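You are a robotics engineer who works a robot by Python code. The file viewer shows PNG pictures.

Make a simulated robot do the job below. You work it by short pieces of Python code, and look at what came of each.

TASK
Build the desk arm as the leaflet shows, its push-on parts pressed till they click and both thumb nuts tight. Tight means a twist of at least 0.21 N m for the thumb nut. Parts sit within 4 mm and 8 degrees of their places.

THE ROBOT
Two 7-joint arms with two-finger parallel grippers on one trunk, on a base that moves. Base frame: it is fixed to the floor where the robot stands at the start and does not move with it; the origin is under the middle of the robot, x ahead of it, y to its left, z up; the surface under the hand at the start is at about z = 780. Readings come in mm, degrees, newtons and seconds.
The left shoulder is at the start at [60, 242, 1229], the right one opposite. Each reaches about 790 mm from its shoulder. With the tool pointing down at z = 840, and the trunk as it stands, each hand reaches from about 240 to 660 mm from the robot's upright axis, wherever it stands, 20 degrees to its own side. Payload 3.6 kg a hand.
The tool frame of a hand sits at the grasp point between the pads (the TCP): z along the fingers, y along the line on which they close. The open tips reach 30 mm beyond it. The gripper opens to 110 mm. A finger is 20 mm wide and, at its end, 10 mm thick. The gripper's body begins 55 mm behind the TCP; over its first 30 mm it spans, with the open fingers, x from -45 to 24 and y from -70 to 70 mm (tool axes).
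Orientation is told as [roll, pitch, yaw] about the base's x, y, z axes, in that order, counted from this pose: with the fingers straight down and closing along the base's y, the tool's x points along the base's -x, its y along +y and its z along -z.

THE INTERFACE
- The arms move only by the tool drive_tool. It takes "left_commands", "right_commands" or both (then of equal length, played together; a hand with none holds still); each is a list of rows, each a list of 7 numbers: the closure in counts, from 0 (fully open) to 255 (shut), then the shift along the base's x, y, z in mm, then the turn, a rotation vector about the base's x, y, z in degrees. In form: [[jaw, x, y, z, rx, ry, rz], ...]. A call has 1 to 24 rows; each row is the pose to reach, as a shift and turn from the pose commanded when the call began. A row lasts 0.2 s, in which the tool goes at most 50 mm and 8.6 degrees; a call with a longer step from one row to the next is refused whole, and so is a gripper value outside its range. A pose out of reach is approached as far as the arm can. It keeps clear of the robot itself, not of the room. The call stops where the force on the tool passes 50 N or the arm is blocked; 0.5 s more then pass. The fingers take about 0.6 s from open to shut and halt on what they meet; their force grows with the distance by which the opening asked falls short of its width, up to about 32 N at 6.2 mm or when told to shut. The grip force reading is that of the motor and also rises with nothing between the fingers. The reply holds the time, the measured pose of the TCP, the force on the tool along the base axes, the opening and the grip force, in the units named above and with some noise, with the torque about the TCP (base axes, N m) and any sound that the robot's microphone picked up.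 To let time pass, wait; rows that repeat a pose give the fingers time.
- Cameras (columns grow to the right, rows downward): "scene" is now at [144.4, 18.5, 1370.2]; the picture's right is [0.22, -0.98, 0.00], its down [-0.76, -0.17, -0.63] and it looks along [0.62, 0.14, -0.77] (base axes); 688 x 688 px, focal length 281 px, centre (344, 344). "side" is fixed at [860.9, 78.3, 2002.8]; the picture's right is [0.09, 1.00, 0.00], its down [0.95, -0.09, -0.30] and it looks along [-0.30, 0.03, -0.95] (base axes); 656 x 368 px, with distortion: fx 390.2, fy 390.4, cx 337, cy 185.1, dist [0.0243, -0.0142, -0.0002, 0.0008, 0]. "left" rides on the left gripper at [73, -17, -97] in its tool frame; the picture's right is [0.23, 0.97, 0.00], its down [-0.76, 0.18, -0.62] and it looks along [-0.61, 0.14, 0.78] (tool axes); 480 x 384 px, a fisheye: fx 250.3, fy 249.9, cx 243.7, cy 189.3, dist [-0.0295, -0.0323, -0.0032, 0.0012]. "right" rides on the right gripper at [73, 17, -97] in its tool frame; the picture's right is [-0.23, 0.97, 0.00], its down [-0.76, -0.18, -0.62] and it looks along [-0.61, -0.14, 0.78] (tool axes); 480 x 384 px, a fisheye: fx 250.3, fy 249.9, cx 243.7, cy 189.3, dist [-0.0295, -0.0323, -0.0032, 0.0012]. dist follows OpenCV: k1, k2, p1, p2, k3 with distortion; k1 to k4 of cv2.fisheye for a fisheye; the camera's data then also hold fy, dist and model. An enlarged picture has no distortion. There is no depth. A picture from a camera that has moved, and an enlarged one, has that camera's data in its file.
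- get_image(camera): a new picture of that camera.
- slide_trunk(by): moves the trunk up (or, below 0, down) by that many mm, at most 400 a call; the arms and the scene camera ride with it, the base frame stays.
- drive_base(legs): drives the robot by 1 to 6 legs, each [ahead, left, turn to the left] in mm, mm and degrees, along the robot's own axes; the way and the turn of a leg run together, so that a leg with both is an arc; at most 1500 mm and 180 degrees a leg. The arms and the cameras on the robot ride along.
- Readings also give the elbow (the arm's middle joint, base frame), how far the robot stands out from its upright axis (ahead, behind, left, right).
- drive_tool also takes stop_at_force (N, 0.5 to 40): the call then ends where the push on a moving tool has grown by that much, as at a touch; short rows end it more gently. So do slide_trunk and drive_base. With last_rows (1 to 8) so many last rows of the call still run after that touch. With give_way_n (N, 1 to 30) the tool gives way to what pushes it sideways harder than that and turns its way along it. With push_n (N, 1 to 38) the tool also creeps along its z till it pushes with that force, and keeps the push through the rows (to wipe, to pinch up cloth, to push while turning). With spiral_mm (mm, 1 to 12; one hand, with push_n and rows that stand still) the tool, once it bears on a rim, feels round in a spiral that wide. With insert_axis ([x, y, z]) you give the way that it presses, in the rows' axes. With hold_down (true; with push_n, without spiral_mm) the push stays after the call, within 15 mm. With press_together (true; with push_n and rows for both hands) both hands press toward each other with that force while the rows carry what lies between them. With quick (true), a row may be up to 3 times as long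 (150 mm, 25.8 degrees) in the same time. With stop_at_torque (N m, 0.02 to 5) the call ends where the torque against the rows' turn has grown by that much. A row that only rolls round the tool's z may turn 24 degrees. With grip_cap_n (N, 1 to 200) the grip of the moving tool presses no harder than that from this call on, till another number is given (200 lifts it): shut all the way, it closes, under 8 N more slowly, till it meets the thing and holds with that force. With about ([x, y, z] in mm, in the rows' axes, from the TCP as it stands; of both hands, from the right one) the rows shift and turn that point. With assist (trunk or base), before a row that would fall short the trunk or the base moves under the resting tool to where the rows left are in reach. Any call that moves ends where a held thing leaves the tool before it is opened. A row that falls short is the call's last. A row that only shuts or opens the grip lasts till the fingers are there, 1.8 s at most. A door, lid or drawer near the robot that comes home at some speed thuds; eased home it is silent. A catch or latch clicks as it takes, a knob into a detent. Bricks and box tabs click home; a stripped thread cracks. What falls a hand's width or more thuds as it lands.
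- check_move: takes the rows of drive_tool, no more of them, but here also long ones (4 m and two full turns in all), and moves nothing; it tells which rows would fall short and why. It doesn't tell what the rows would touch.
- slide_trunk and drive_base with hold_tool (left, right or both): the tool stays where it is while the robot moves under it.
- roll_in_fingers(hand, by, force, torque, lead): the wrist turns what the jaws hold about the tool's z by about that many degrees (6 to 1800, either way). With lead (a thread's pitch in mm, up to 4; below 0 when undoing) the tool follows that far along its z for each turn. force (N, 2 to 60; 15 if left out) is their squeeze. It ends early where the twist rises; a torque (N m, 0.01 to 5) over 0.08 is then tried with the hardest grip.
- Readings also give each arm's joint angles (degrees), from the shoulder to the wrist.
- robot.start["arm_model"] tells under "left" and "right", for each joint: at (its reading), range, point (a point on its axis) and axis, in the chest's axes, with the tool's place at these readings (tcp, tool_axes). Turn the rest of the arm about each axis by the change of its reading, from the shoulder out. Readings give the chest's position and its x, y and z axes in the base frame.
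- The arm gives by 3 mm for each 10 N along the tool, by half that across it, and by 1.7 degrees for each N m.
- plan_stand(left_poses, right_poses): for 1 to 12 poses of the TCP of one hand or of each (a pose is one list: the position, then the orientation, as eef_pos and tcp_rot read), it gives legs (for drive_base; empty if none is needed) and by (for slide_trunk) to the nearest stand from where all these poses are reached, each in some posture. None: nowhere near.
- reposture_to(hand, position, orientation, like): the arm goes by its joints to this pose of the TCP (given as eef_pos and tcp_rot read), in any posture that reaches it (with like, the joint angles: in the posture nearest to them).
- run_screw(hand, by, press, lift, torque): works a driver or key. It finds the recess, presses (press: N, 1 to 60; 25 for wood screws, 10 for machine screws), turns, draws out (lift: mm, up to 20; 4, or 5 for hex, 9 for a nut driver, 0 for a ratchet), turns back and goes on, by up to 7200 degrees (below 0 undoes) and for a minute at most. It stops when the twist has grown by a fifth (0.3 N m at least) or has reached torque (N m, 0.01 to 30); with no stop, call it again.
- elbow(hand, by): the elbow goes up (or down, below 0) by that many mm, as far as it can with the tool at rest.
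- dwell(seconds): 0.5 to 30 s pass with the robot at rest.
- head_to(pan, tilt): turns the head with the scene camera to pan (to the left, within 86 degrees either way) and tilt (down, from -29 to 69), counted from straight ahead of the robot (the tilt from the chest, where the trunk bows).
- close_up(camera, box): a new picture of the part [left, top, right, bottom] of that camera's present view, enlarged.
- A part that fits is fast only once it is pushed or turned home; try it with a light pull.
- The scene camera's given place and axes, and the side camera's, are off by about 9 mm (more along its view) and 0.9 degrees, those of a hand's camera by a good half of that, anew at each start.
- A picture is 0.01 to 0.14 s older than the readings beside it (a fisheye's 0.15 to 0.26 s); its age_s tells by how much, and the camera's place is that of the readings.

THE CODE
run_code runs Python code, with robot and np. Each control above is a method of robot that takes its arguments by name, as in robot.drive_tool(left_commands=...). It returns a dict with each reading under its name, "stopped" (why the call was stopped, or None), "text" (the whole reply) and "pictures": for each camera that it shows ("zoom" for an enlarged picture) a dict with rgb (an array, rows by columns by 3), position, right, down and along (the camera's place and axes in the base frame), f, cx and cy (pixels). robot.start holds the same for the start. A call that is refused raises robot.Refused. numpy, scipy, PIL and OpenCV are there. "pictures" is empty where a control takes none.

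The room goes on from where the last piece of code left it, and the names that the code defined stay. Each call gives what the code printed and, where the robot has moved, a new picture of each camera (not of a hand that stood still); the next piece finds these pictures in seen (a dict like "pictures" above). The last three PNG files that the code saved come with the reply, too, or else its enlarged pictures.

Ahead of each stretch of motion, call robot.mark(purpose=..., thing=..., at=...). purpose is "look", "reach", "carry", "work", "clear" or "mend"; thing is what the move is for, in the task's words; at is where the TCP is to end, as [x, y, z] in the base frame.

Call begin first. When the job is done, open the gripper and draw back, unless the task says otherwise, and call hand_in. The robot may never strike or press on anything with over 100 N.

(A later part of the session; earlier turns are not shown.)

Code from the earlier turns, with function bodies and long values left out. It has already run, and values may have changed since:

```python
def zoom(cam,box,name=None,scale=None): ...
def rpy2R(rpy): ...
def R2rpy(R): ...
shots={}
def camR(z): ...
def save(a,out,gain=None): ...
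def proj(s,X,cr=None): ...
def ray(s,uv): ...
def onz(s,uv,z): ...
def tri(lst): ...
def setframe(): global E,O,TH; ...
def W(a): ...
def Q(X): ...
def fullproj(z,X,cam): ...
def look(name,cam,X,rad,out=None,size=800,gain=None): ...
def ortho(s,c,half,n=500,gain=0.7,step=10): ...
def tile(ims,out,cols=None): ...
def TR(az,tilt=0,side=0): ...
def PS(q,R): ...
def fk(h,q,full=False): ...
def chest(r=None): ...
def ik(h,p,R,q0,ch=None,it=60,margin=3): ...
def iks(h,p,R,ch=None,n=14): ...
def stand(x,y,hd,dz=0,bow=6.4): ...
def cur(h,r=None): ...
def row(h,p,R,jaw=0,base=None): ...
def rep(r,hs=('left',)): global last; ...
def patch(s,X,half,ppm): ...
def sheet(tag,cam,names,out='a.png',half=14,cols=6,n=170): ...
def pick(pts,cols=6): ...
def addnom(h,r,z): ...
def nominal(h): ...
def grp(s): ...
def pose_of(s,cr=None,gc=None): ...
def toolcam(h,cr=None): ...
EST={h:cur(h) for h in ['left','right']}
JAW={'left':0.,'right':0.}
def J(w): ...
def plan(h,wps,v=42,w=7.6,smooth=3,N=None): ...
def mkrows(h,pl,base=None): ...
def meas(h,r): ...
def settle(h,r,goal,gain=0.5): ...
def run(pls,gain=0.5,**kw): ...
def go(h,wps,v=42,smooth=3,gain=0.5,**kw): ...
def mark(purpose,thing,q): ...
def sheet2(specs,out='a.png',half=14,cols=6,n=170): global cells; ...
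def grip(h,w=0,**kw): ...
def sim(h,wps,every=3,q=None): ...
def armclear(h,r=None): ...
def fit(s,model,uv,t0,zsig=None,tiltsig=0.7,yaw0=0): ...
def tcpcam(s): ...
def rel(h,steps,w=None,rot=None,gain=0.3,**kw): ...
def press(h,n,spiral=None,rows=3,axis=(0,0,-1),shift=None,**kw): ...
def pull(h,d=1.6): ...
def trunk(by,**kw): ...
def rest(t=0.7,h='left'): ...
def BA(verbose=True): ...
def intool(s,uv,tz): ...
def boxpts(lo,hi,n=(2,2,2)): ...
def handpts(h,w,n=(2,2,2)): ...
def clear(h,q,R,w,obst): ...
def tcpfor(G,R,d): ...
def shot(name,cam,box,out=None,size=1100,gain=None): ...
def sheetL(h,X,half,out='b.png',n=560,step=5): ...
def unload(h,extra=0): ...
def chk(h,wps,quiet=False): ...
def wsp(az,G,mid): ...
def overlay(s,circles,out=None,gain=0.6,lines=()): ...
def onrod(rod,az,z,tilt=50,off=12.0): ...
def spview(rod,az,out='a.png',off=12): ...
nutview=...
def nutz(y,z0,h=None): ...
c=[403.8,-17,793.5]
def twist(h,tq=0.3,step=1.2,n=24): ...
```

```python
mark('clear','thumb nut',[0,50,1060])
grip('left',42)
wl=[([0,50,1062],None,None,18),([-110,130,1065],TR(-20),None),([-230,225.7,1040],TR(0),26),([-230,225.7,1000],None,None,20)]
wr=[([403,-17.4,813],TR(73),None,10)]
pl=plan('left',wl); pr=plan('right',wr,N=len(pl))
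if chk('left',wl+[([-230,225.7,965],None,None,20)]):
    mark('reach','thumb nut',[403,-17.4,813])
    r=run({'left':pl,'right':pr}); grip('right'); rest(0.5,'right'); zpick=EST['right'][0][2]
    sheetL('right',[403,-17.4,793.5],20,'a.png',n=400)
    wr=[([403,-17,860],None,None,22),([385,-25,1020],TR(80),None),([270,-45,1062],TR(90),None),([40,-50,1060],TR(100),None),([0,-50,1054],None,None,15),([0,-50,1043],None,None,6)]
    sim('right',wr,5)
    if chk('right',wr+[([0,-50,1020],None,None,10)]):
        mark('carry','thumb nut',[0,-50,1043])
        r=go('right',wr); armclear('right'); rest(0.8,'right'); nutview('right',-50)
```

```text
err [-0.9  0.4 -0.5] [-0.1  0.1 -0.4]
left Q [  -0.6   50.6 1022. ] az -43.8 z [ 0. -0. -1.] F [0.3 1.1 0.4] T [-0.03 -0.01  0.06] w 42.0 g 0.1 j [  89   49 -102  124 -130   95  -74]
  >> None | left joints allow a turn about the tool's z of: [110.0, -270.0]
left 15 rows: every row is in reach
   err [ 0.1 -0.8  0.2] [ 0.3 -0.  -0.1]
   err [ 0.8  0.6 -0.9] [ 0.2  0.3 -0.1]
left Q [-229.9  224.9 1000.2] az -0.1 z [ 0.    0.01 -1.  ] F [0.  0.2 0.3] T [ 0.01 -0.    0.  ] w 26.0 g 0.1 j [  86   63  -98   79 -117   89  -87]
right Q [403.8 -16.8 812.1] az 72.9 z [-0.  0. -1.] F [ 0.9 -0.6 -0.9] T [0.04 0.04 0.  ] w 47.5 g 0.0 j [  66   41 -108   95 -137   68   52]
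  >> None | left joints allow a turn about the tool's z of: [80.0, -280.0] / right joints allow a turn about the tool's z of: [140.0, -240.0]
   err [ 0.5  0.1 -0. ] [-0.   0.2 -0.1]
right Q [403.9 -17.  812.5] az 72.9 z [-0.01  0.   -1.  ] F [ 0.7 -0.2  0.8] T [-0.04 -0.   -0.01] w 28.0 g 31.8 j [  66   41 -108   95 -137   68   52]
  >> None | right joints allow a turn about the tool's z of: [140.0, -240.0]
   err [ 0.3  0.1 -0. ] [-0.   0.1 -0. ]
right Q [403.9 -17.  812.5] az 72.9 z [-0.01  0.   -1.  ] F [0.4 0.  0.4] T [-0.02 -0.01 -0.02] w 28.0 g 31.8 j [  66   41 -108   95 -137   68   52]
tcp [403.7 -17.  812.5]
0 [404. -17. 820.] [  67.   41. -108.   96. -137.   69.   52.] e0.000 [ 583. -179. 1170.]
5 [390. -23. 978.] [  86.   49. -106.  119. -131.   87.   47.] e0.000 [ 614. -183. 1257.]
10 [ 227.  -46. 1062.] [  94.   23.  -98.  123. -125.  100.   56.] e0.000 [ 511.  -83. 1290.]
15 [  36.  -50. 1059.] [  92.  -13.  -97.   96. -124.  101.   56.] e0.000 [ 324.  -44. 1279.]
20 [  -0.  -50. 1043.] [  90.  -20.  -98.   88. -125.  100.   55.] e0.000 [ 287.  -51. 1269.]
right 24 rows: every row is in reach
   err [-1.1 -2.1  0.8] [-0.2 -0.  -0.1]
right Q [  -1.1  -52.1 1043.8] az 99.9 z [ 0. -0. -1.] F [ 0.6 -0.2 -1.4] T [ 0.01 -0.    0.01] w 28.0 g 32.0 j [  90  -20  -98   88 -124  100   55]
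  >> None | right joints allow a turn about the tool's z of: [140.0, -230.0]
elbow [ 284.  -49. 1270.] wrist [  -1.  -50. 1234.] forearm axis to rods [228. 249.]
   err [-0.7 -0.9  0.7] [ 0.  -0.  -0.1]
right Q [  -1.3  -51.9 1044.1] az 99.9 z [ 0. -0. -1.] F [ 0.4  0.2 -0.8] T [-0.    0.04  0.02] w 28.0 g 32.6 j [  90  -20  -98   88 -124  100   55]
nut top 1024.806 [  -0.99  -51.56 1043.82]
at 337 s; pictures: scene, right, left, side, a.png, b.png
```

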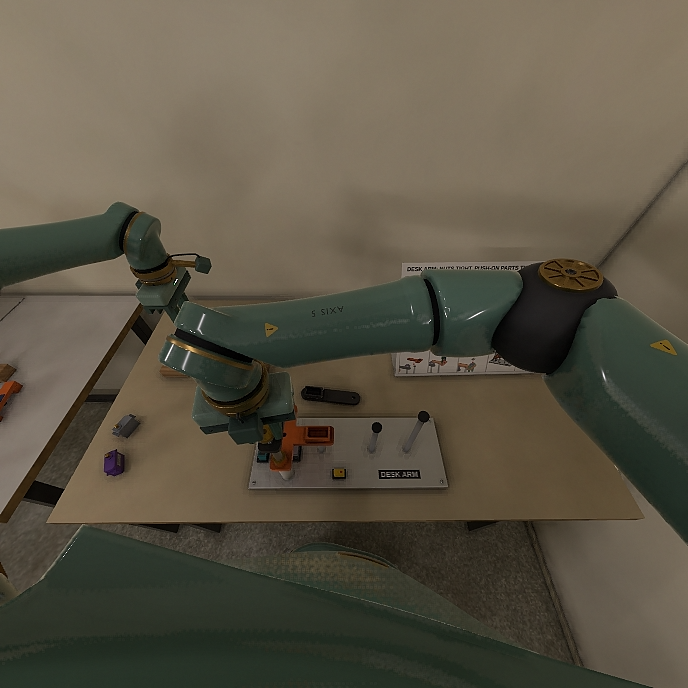

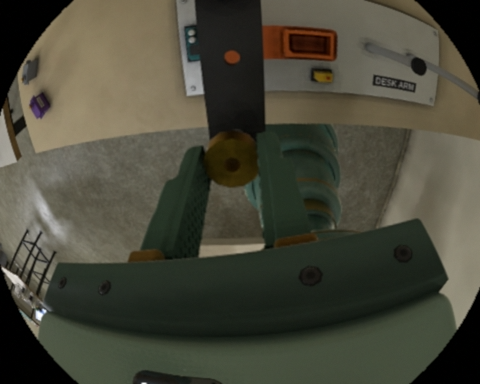

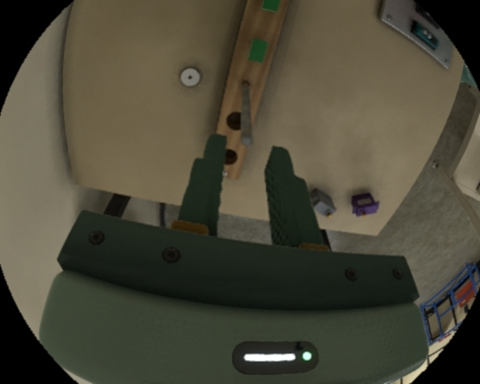

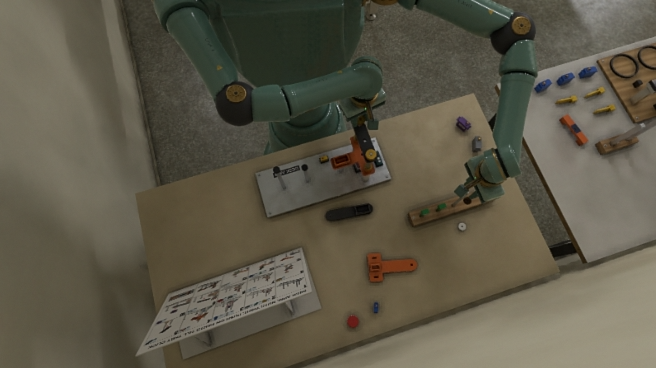

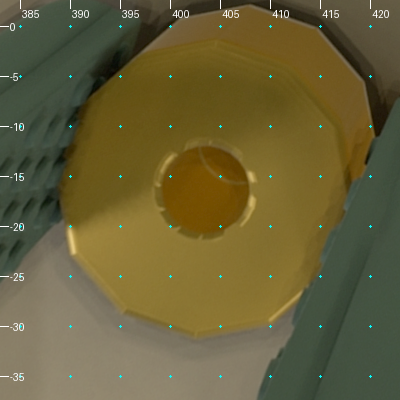

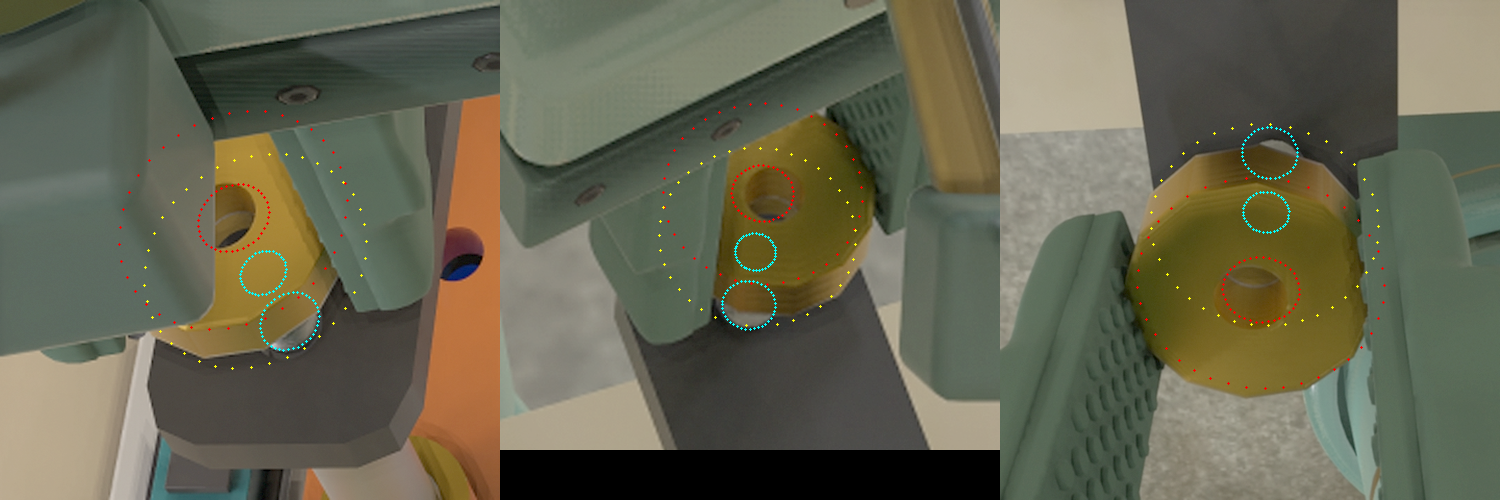

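```python
d=[1.5,0.3]; st=[d+[-1],d+[-2.5]]+[d+[-2.5-1.5*k] for k in range(1,15)]
r=rel('right',st,stop_at_force=4); rest(0.5,'right'); nutz(-50,1007.5,'right')
```

```text
err [0.2 0.9 7.5] [ 0. -0. -0.]
right Q [   0.7  -50.3 1027.8] az 99.9 z [ 0. -0. -1.] F [-2.4 -1.9 -1.9] T [0.02 0.09 0.  ] w 27.0 g 31.6 j [  88  -19 -100   88 -125   98   56]
  >> stopped in row 13 (right hand): the force on the tool changed by as much as was asked; the commanded pose now lies on the row's line, as far along as the tool got | right joints allow a turn about the tool's z of: [140.0, -230.0] / stopped in row 13 (right hand): the force on the tool changed by as much as was asked; the commanded pose now lies on the row's line, as far along as the tool got
   err [0. 0. 0.] [0. 0. 0.]
right Q [   0.7  -50.3 1027.8] az 99.9 z [ 0. -0. -1.] F [-2.8 -0.8 -1.1] T [0.04 0.12 0.01] w 27.0 g 31.6 j [  88  -19 -100   88 -125   98   56]
cam [  10.58   18.84 1115.99]
scene [ 113.9  -214.95 1436.96]
at 341 s; pictures: scene, right, side, b.png
```

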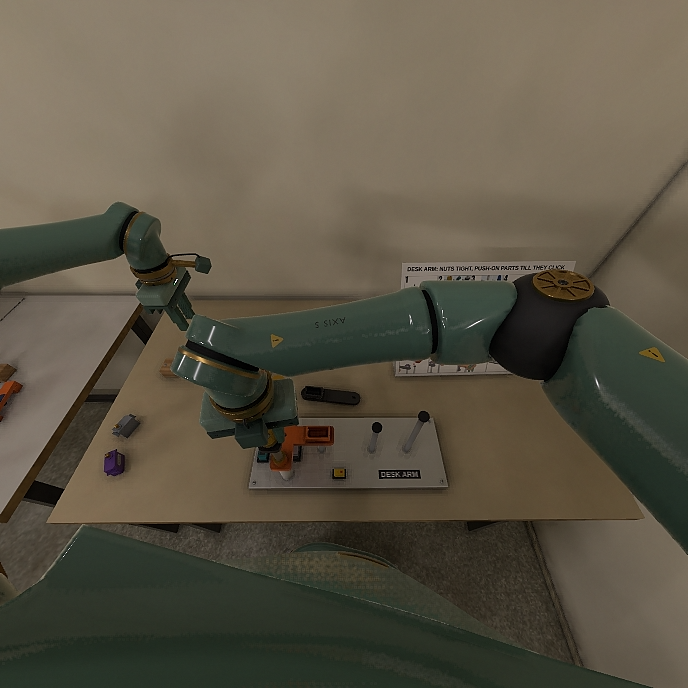

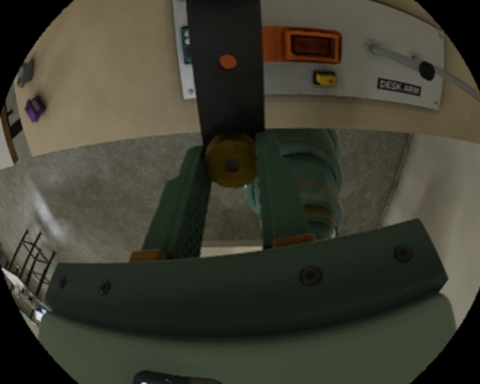

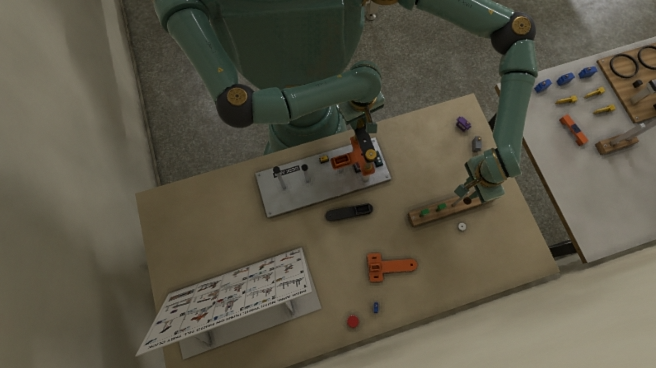

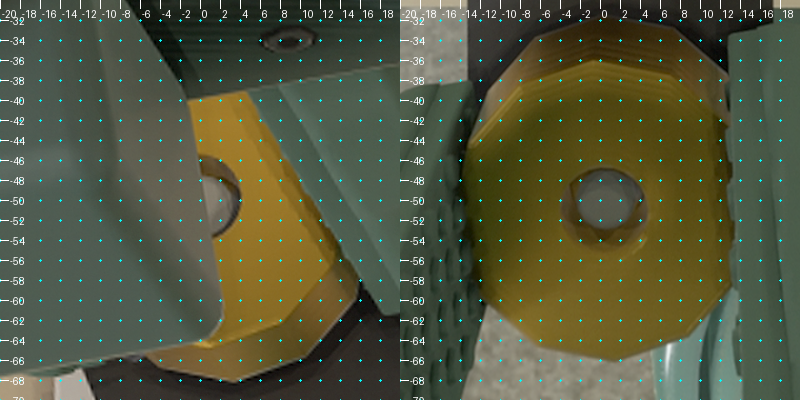

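```python
mark('work','thumb nut',[0,-50,1022])
rel('right',[[-0.45,-0.15,0]])
r=robot.roll_in_fingers(hand='right',by=1800,torque=0.3,lead=1.25); settle('right',r,None); rep(r,('right',)); JAW['right']=J(r['right_width'])
nutz(-50,1002.6,'right')
```

```text
err [0.4 0.1 0. ] [ 0.  -0.1  0. ]
right Q [   0.7  -50.3 1027.8] az 99.9 z [ 0. -0. -1.] F [ 1.2 -2.2  1.4] T [0.01 0.12 0.02] w 27.0 g 32.0 j [  88  -19 -100   88 -125   98   56]
  >> None | right joints allow a turn about the tool's z of: [140.0, -230.0]
right Q [   1.7  -49.1 1022.9] az -20.9 z [ 0.01 -0.   -1.  ] F [ 0.5 -0.1  0.8] T [0.02 0.02 0.02] w 42.3 g 0.1 j [  83  -19  -97   87 -133  105  172]
  >> None | fingers rolled: 1200.0 / strokes: 8
cam [  55.19  -92.65 1111.79]
scene [ 114.42 -214.45 1435.56]
at 408 s; pictures: scene, right, side, b.png
```

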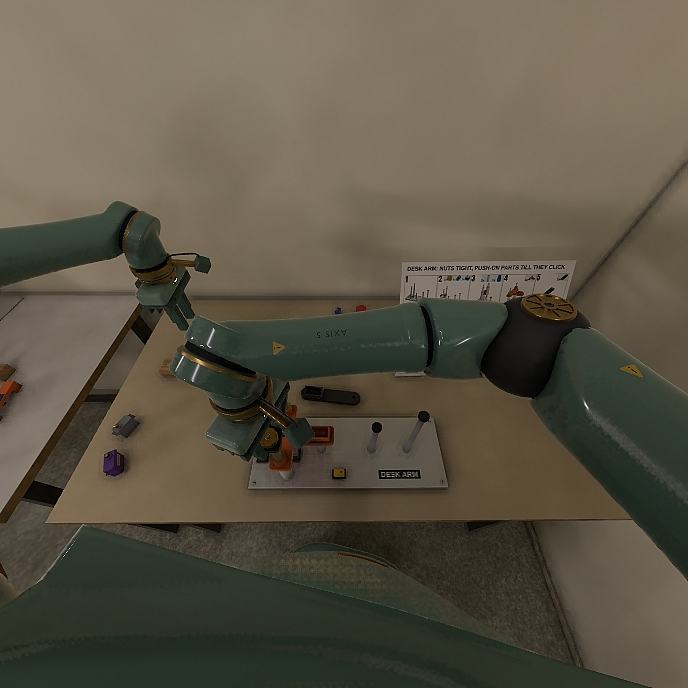

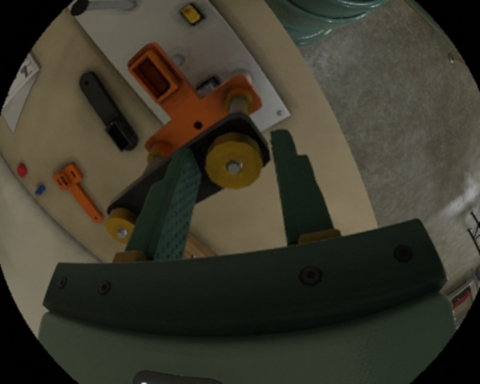

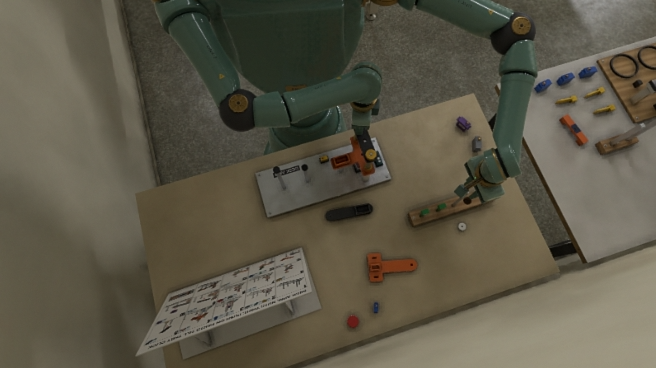

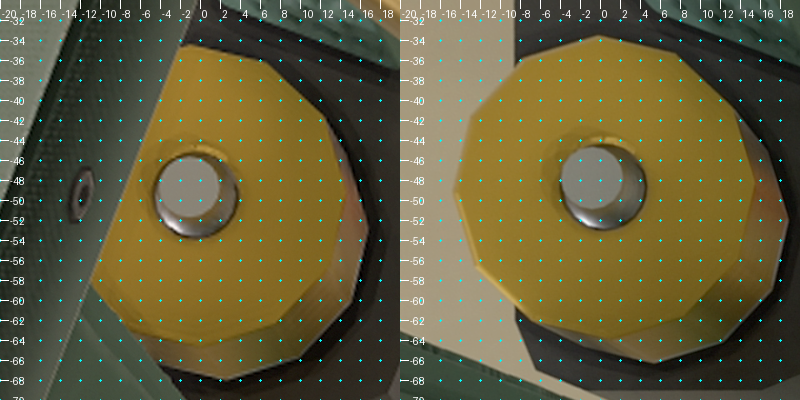

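```python
r=robot.roll_in_fingers(hand='right',by=720,torque=0.3,lead=1.25); settle('right',r,None); rep(r,('right',)); JAW['right']=J(r['right_width'])
nutz(-50,1002.6,'right')
```

```text
right Q [  -0.6  -51.8 1024.2] az 38.2 z [ 0.01 -0.   -1.  ] F [ 0.5 -0.3  0.5] T [ 0.01 -0.    0.  ] w 43.2 g 0.1 j [  96  -22 -107   87 -112   86  122]
  >> the twist at the wrist rose to the torque asked for | fingers rolled: 477.0 / strokes: 5 / stopped: the twist at the wrist rose to the torque asked for
cam [  64.38  -27.7  1112.82]
scene [ 114.42 -214.45 1435.56]
at 453 s; pictures: scene, right, side, b.png
```

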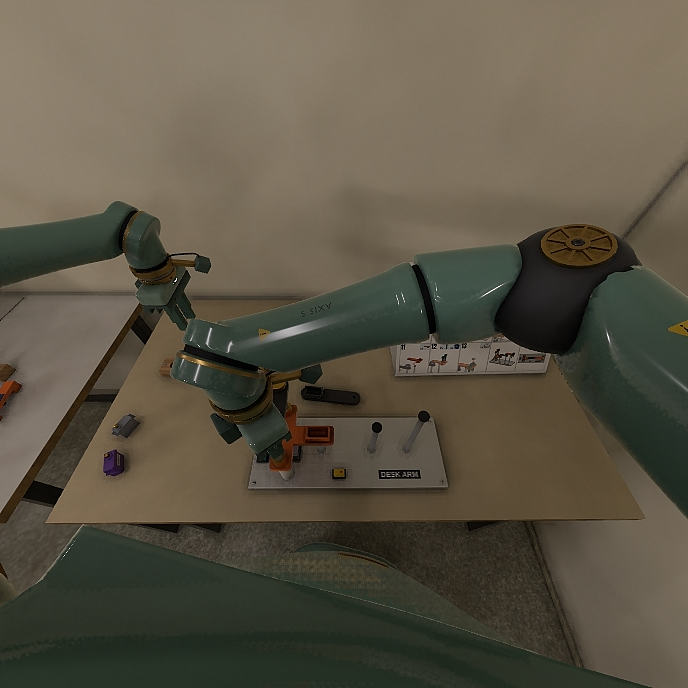

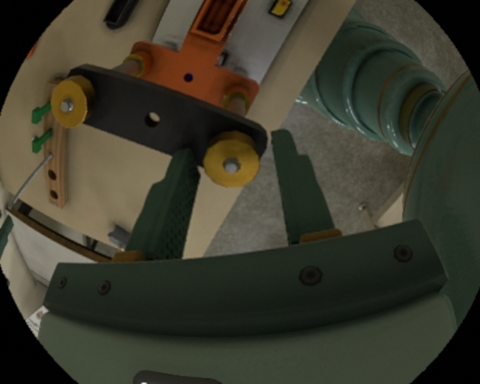

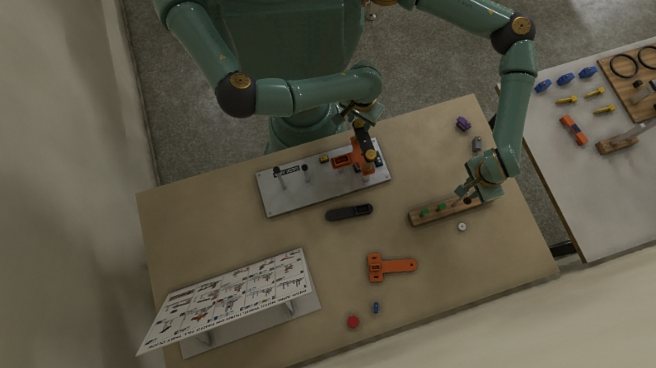

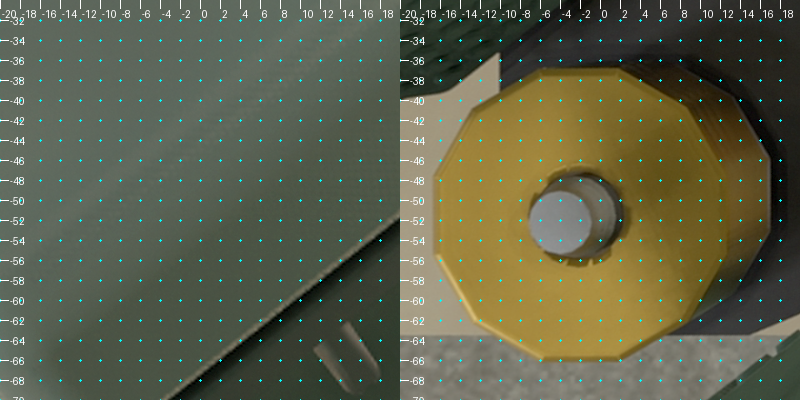

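```python
t=Q(EST['right'][0])
go('right',[([t[0]-1.0,t[1]+0.1,1023],TR(30),None,3)],smooth=1); grip('right')
r=twist('right',0.28)
```

```text
err [ 1.1  3.6 -0.1] [-0.3  0.1 -0. ]
right Q [  -0.5  -48.1 1022.9] az 30.0 z [-0.   -0.01 -1.  ] F [-0.2 -0.2  0.8] T [ 0.03 -0.03  0.  ] w 43.2 g 0.2 j [  96  -22 -106   87 -113   87  130]
  >> None | right joints allow a turn about the tool's z of: [70.0, -300.0]
   err [ 1.3 -0.3 -1.7] [ 0.  -0.2  0.2]
right Q [   0.2  -50.2 1021.3] az 30.2 z [ 0. -0. -1.] F [ 0.7 -2.6  0.6] T [0.09 0.01 0.09] w 27.9 g 32.1 j [  96  -22 -106   87 -112   87  130]
  >> None | right joints allow a turn about the tool's z of: [70.0, -300.0]
right Q [   0.1  -50.3 1021.3] az 29.8 z [ 0. -0. -1.] F [0.3 1.2 0.9] T [ 0.06 -0.01  0.  ] w 28.0 g 31.8 j [  96  -22 -106   87 -113   87  131]
  >> stopped in row 3 (right hand): the torque grew by the amount asked; the commanded pose is now the measured one | right joints allow a turn about the tool's z of: [60.0, -300.0] / stopped in row 3 (right hand): the torque grew by the amount asked; the commanded pose is now the measured one
right Q [   0.1  -50.4 1021.3] az 30.0 z [ 0.  0. -1.] F [0.7 0.2 1.6] T [0.17 0.02 0.23] w 27.9 g 31.5 j [  96  -22 -106   87 -113   87  130]
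at 456 s; pictures: scene, right, side
```

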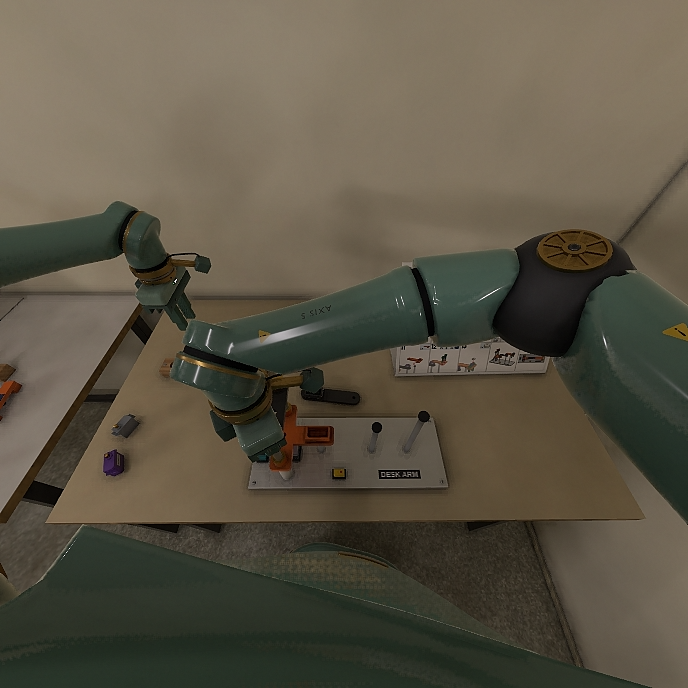

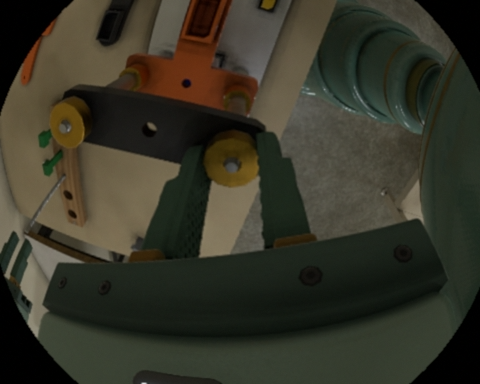

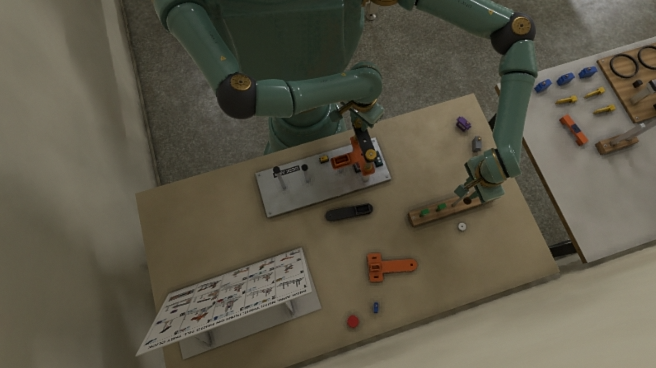

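```python
mark('clear','thumb nut',[0,-50,1062])
grip('right',42); rest(0.5,'left')
c=[-230,225.7,953.3]
for v,cam in[('v2','side'),('v3','left')]: look(v,cam,W(c),20,size=700)
look('v4','left',W([-230,225.7,807]),20,size=700)
tile([ortho(v,c,12,360,step=5) for v in('v2','v3')]+[ortho('v4',[-230,225.7,807],12,360,step=5)],'a.png'); print(Q(EST['left'][0]),Q(pose_of(shots['v3'])[0]))
```

```text
err [-0.3 -0.3  0.2] [-0.1 -0.  -0. ]
right Q [  -0.2  -50.6 1021.5] az 29.8 z [ 0. -0. -1.] F [ 0.9 -0.2 -0.1] T [-0.02  0.02  0.03] w 41.8 g 0.1 j [  96  -22 -106   87 -113   87  131]
  >> None | right joints allow a turn about the tool's z of: [60.0, -300.0]
   err [-0.  -0.4  0.1] [ 0.1 -0.  -0.1]
left Q [-230.   224.9 1000.2] az -0.1 z [ 0.    0.01 -1.  ] F [-0.5 -0.3  1.2] T [-0.03  0.02  0.01] w 26.0 g 0.1 j [  86   63  -98   79 -117   89  -87]
[-229.95  225.06 1000.16] [-155.84  243.33 1098.78]
at 457 s; pictures: scene, right, side, a.png
```

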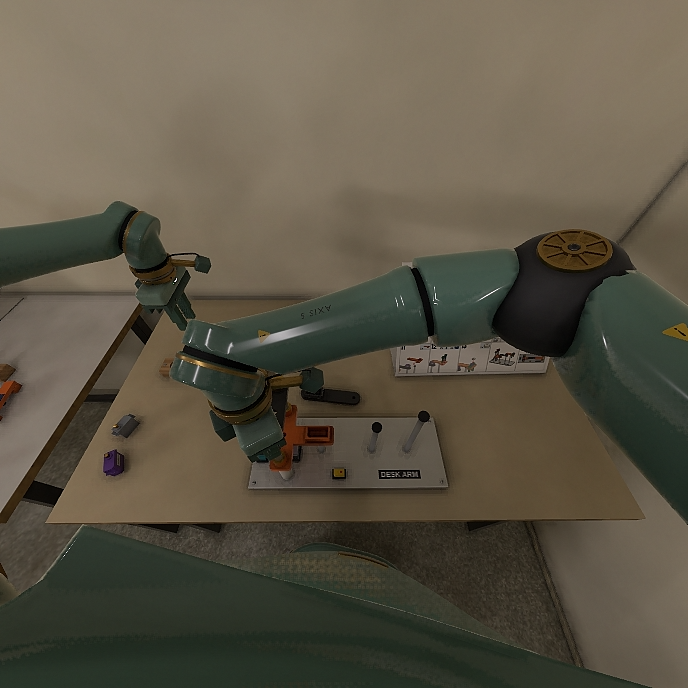

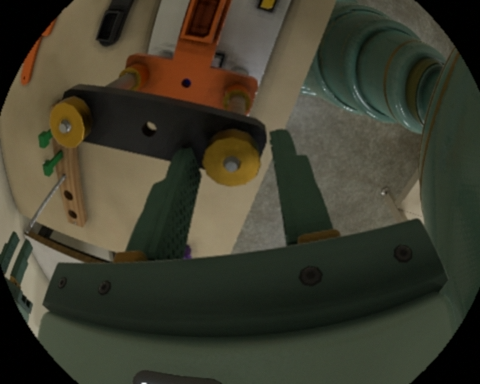

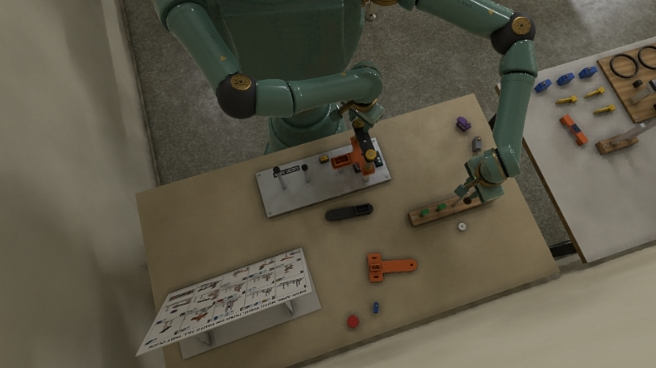

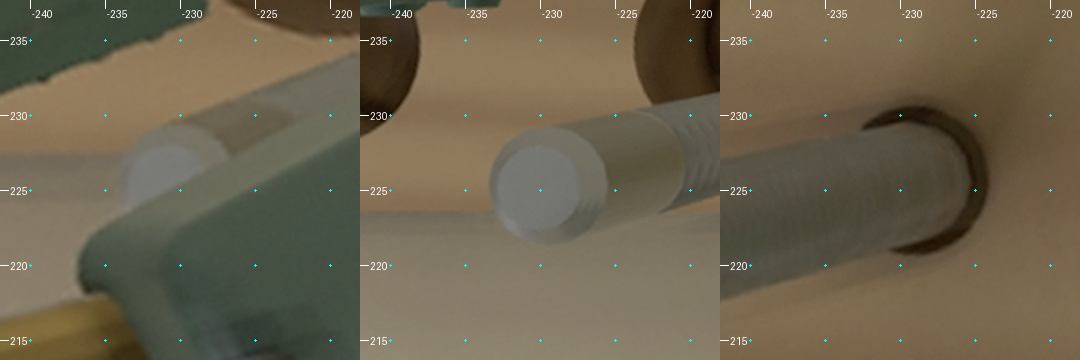

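```python
wr=[([0,-50,1062],None,None,18),([130,-50,1100],TR(45),None),([560,-70,1220],TR(90),None)]
wl=[([-230,225.2,965.5],TR(0),None,10)]
pr=plan('right',wr); pl=plan('left',wl,N=len(pr))
if chk('right',wr):
    mark('reach','lead screw',[-230,225.2,965.5])
    r=run({'left':pl,'right':pr}); grip('left'); rest(0.5); zpick=EST['left'][0][2]
    sheetL('left',[-230,225.2,953.3],14,'a.png',n=400)
    wl=[([-230,225.2,1005],None,None,13),([-215,200,1110],None,None),([-120,95,1190],None,None,36),([-20,15,1190],None,None,28),([0,0,1186],None,None,12),([0,0,1177],None,None,6)]
    sim('left',wl+[([0,0,1020],None,None,20)],3); chk('left',wl+[([0,0,1020],None,None,20)])
```

```text
right 19 rows: every row is in reach
   err [-0.   0.4  0.4] [ 0.3 -0.  -0.1]
   err [ 0.6 -0.1  0.9] [ 0.1  0.3 -0. ]
left Q [-230.   225.6  965.9] az -0.1 z [ 0.    0.01 -1.  ] F [ 0.8  0.7 -0.9] T [-0.01  0.    0.01] w 26.0 g 0.1 j [  81   61  -97   76 -116   84  -86]
right Q [ 560.6  -70.1 1220.9] az 90.0 z [-0.01  0.   -1.  ] F [-0.1 -0.1  0.1] T [-0.02  0.03 -0.01] w 41.8 g 0.1 j [ 144   74 -125  115 -113  120  -15]
  >> None | left joints allow a turn about the tool's z of: [90.0, -280.0] / right joints allow a turn about the tool's z of: [190.0, -160.0]
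   err [-0.   0.6 -0.3] [0.1 0.  0. ]
left Q [-230.   226.   965.4] az -0.0 z [ 0.  0. -1.] F [ 0.3 -0.5  0.2] T [-0.02  0.02  0.  ] w 6.7 g 32.1 j [  81   61  -97   76 -116   84  -86]
  >> None | left joints allow a turn about the tool's z of: [90.0, -280.0]
   err [-0.   0.4 -0.2] [ 0.  -0.  -0.1]
left Q [-230.   226.   965.4] az -0.1 z [ 0.  0. -1.] F [ 0.3  0.2 -0.5] T [-0.03 -0.01 -0.02] w 6.7 g 32.0 j [  81   61  -97   76 -116   84  -86]
tcp [-230.   225.9  965.5]
0 [-230.  226.  970.] [  82.   61.  -97.   76. -116.   84.  -86.] e0.000 [-334.  -28. 1253.]
3 [-228.  223. 1011.] [  87.   64.  -98.   81. -118.   91.  -87.] e0.000 [-343.  -35. 1271.]
6 [-207.  192. 1107.] [ 100.   69.  -97.   94. -122.  107.  -86.] e0.000 [-360.  -54. 1305.]
9 [-150.  128. 1165.] [ 107.   70.  -95.  112. -123.  118.  -75.] e0.000 [-366.  -63. 1322.]
12 [ -88.   69. 1190.] [ 109.   65.  -90.  124. -119.  121.  -59.] e0.000 [-350.  -45. 1334.]
15 [ -27.   21. 1190.] [ 106.   56.  -85.  132. -115.  119.  -41.] e0.000 [-312.  -10. 1338.]
18 [  -1.    1. 1181.] [ 104.   51.  -83.  134. -115.  118.  -33.] e0.000 [-288.    8. 1335.]
21 [   0.    0. 1136.] [  98.   51.  -87.  136. -121.  113.  -29.] e0.000 [-289.   10. 1310.]
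24 [   0.    0. 1078.] [  90.   51.  -92.  136. -129.  107.  -26.] e0.000 [-289.   10. 1279.]
27 [   0.    0. 1026.] [  84.   50.  -97.  134. -136.  102.  -24.] e0.000 [-287.    9. 1252.]
28 [   0.    0. 1020.] [  83.   50.  -97.  134. -137.  101.  -24.] e0.000 [-287.    8. 1249.]
left 29 rows: every row is in reach
at 463 s; pictures: scene, right, left, side, a.png
```

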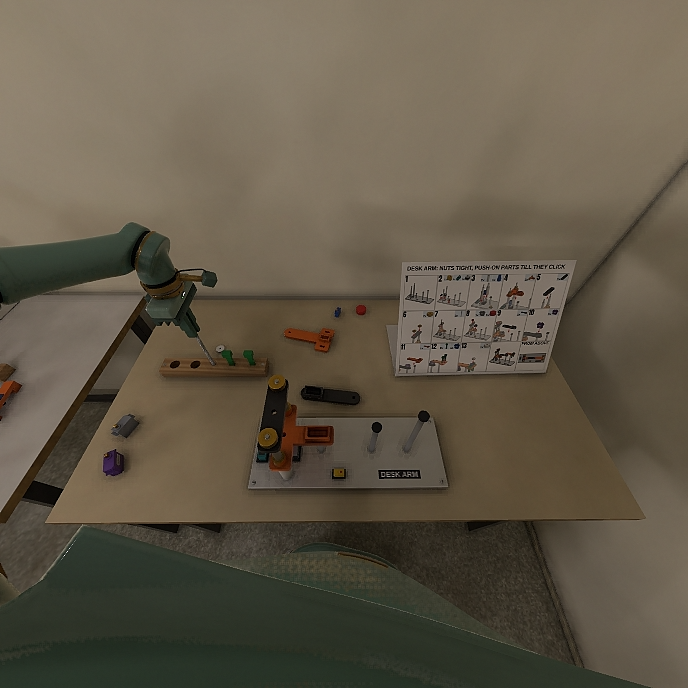

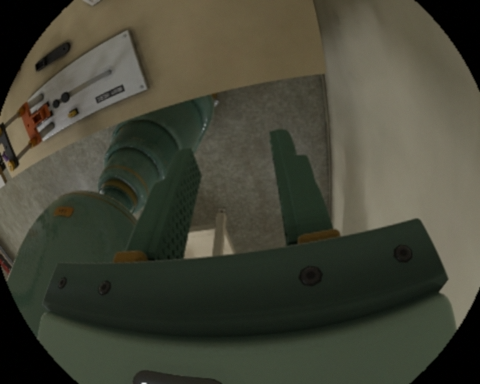

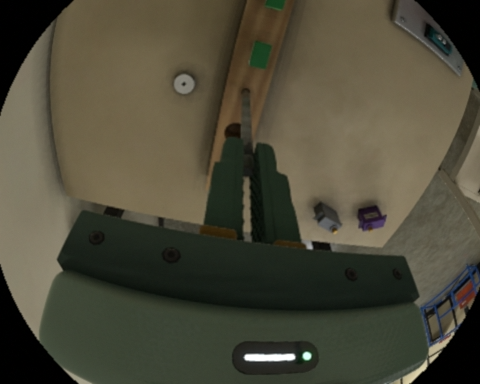

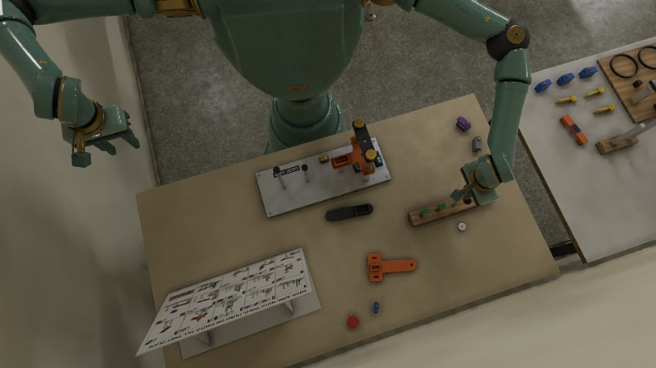

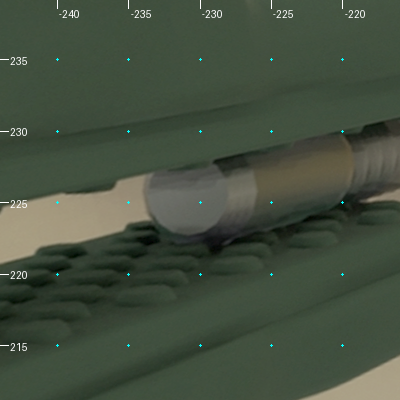

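```python
wl[-1]=([0,0,1180],None,None,6)
mark('carry','lead screw',[0,0,1180])
r=go('left',wl); armclear('left'); rest(1.0)
t=Q(EST['left'][0]); zb=t[2]-180.8; print(t,zb)
def leadview(zb):
    cs=[([0,0,zb],4,'red'),([0,0,988.8],4.6,'cyan')]
    look('v1','scene',W([0,0,zb]),24,size=500); look('v2','side',W([0,0,zb]),24,size=890); look('v3','left',W([0,0,zb]),22,size=500)
    tile([overlay('v1',cs),overlay('v2',cs).crop((195,0,695,500)),overlay('v3',cs)],'b.png')
leadview(zb)
```

```text
err [-0.5 -0.8  1.8] [-0.4  0.1 -0. ]
left Q [  -0.5   -0.8 1181.8] az -0.1 z [-0. -0. -1.] F [-0.3 -0.2 -0.1] T [ 0.01 -0.    0.01] w 6.7 g 31.7 j [ 103   50  -82  134 -116  118  -32]
  >> None | left joints allow a turn about the tool's z of: [140.0, -230.0]
elbow [-286.    6. 1332.] wrist [   1.   -1. 1371.] forearm axis to rods [366. 365.]
   err [-0.4 -0.1  1. ] [-0.2  0.1 -0. ]
left Q [  -0.6   -0.5 1181.9] az -0.1 z [-0. -0. -1.] F [-1.   0.  -0.7] T [ 0.02 -0.02  0.  ] w 6.7 g 31.9 j [ 103   50  -82  134 -116  118  -32]
[  -0.46   -0.48 1181.5 ] 1000.7
at 468 s; pictures: scene, left, side, b.png
```

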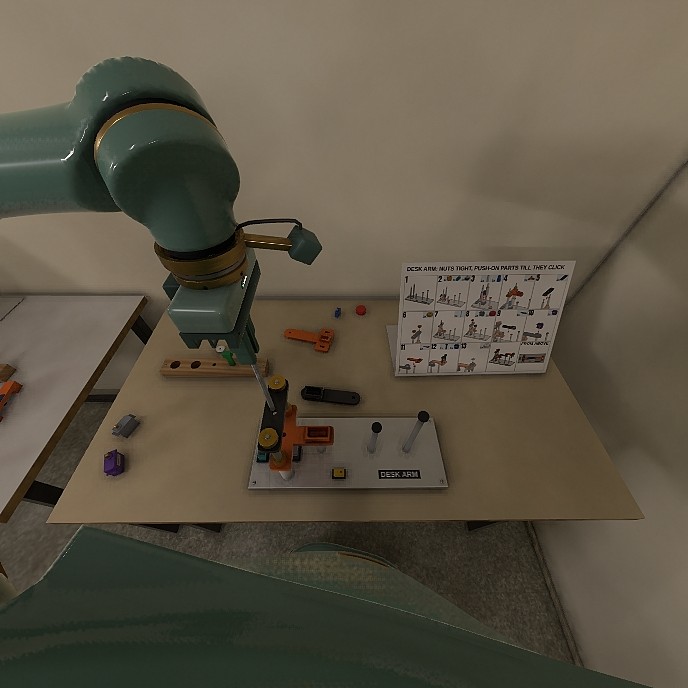

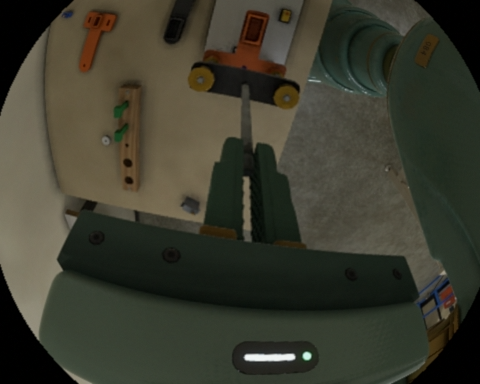

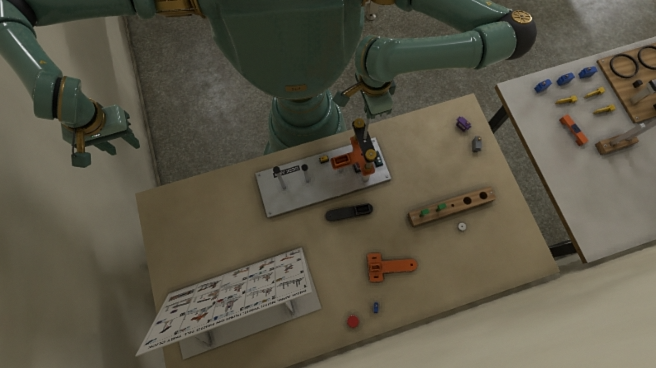

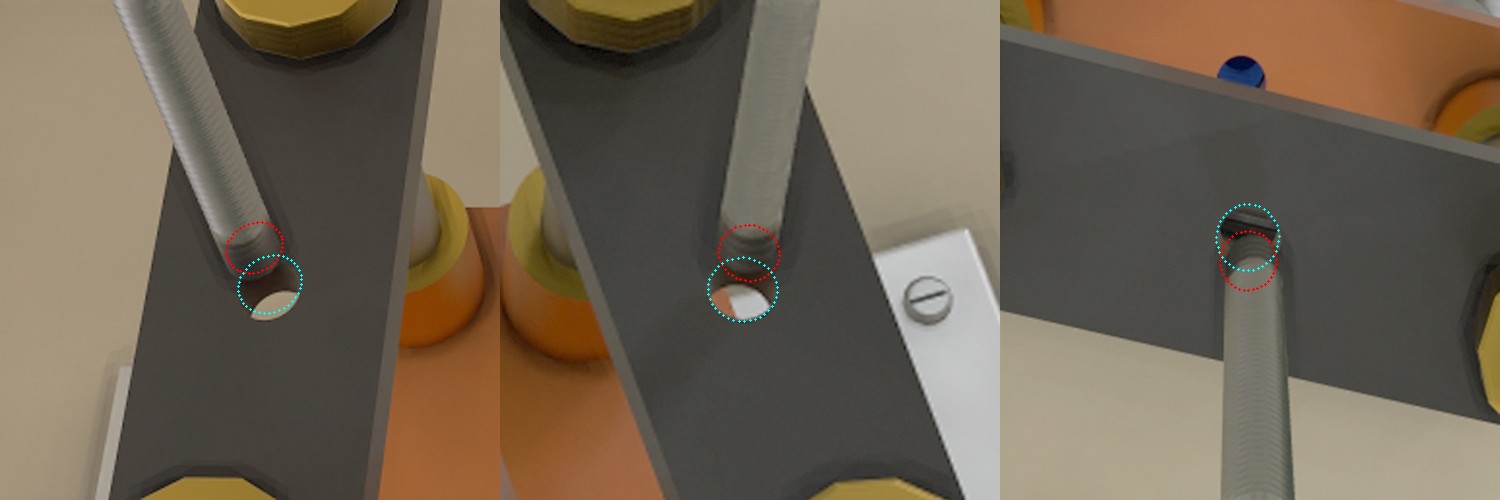

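```python
d=[0.2,0.3]; st=[d+[-2.5],d+[-5],d+[-7.5]]+[d+[-7.5-2*k] for k in range(1,6)]+[d+[-17.5-6*k] for k in range(1,17)]
r=rel('left',st,stop_at_force=3); rest(0.6)
t=Q(EST['left'][0]); zb=t[2]-180.8; print(t,zb)
def leadview(zb,zh):
    cs=[([0,0,zb],4,'red'),([0,0,zh],4.6,'cyan')]
    look('v1','scene',W([0,0,zb]),24,size=500); look('v2','side',W([0,0,zb]),24,size=890); look('v3','left',W([0,0,zb]),22,size=500)
    tile([overlay('v1',cs),overlay('v2',cs).crop((195,0,695,500)),overlay('v3',cs)],'b.png')
leadview(zb,881.3)
```

```text
err [ 0.1  0.3 -0.9] [-0.1  0.  -0. ]
left Q [  -0.2    0.1 1067.1] az -0.1 z [-0. -0. -1.] F [-0.5  0.4 -0.2] T [-0.02  0.04 -0.02] w 6.7 g 31.7 j [  88   51  -92  136 -131  106  -26]
  >> None | left joints allow a turn about the tool's z of: [160.0, -220.0]
   err [ 0.1 -0.1 -0.8] [-0.1  0.  -0. ]
left Q [  -0.1   -0.2 1066.9] az -0.1 z [-0. -0. -1.] F [-1.1 -0.1 -0.8] T [-0.    0.03 -0.03] w 6.7 g 31.5 j [  88   51  -93  136 -131  106  -26]
[  -0.17   -0.18 1067.23] 886.432
at 474 s; pictures: scene, left, side, b.png
```

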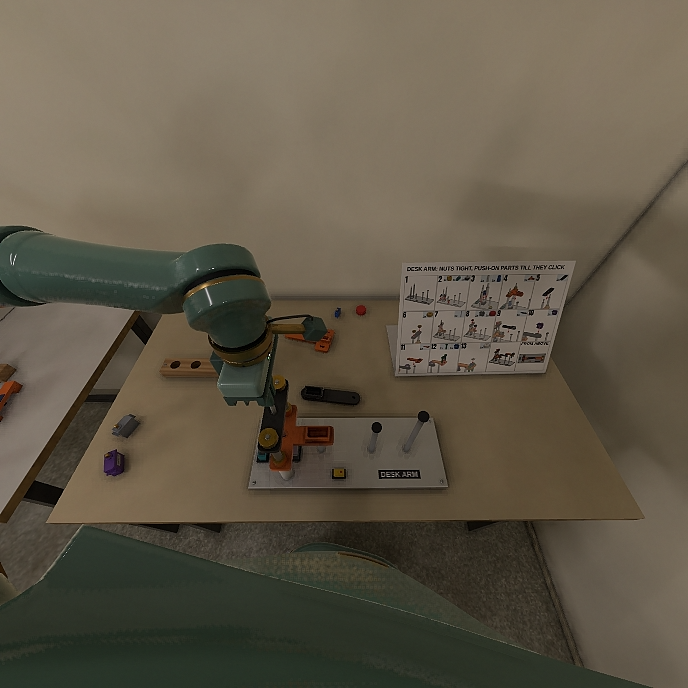

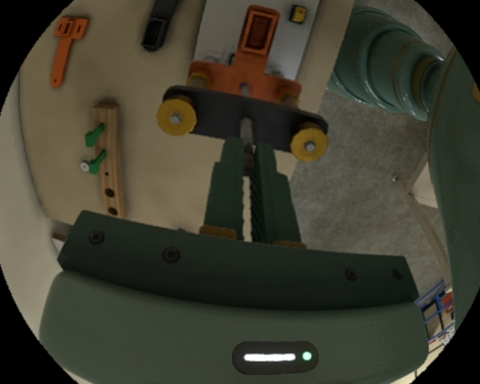

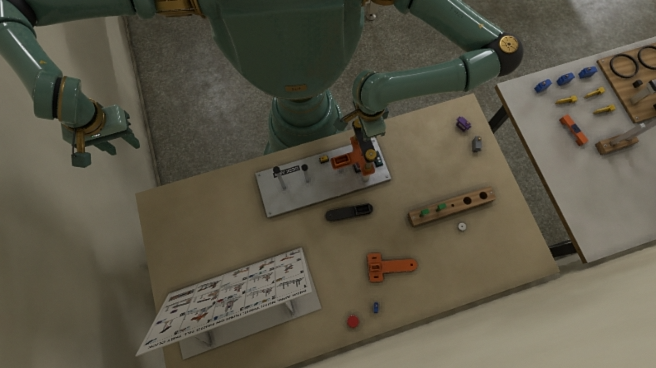

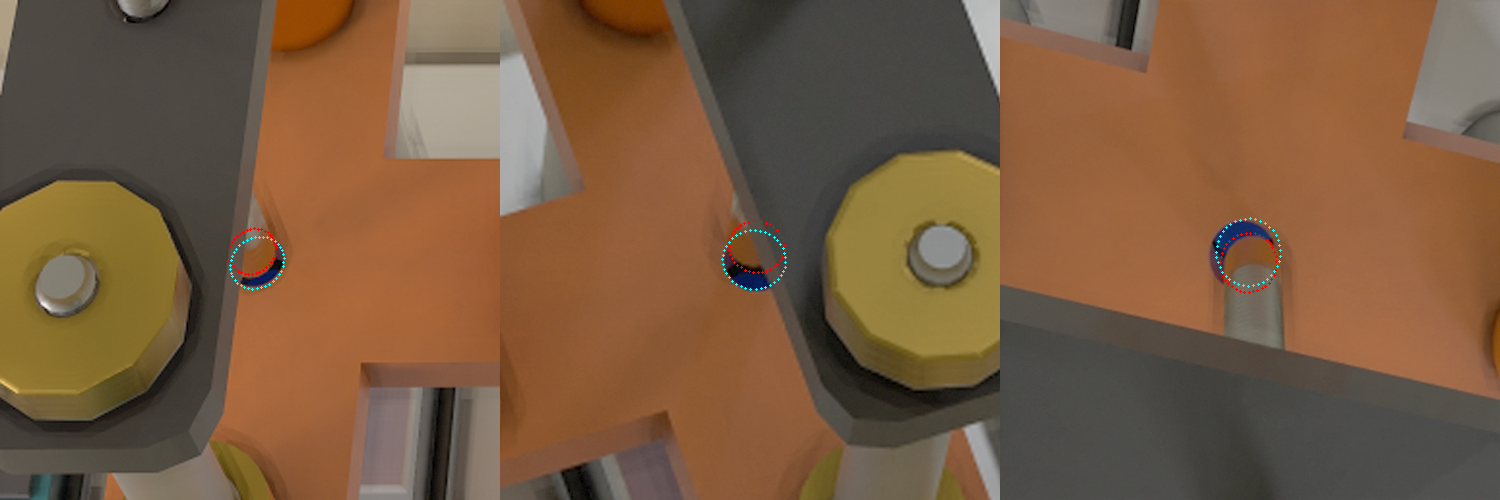

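```python
mark('work','lead screw',[0,0,1025])
d=[0.0,0.7]; st=[d+[-1],d+[-2.5]]+[d+[-2.5-2*k] for k in range(1,23)]
r=rel('left',st,stop_at_force=4)
print('bottom',EST['left'][0][2]-180.8)
```

```text
err [ 0.8 -0.4  5.6] [-0.  0. -0.]
left Q [   0.7    0.1 1026.3] az -0.1 z [-0. -0. -1.] F [-0.1 -1.   0.9] T [0.01 0.01 0.01] w 6.7 g 31.7 j [  83   50  -96  134 -137  102  -25]
  >> stopped in row 24 (left hand): the force on the tool changed by as much as was asked; the commanded pose now lies on the row's line, as far along as the tool got | left joints allow a turn about the tool's z of: [170.0, -220.0] / stopped in row 24 (left hand): the force on the tool changed by as much as was asked; the commanded pose now lies on the row's line, as far along as the tool got
bottom 845.5
at 480 s; pictures: scene, left, side
```

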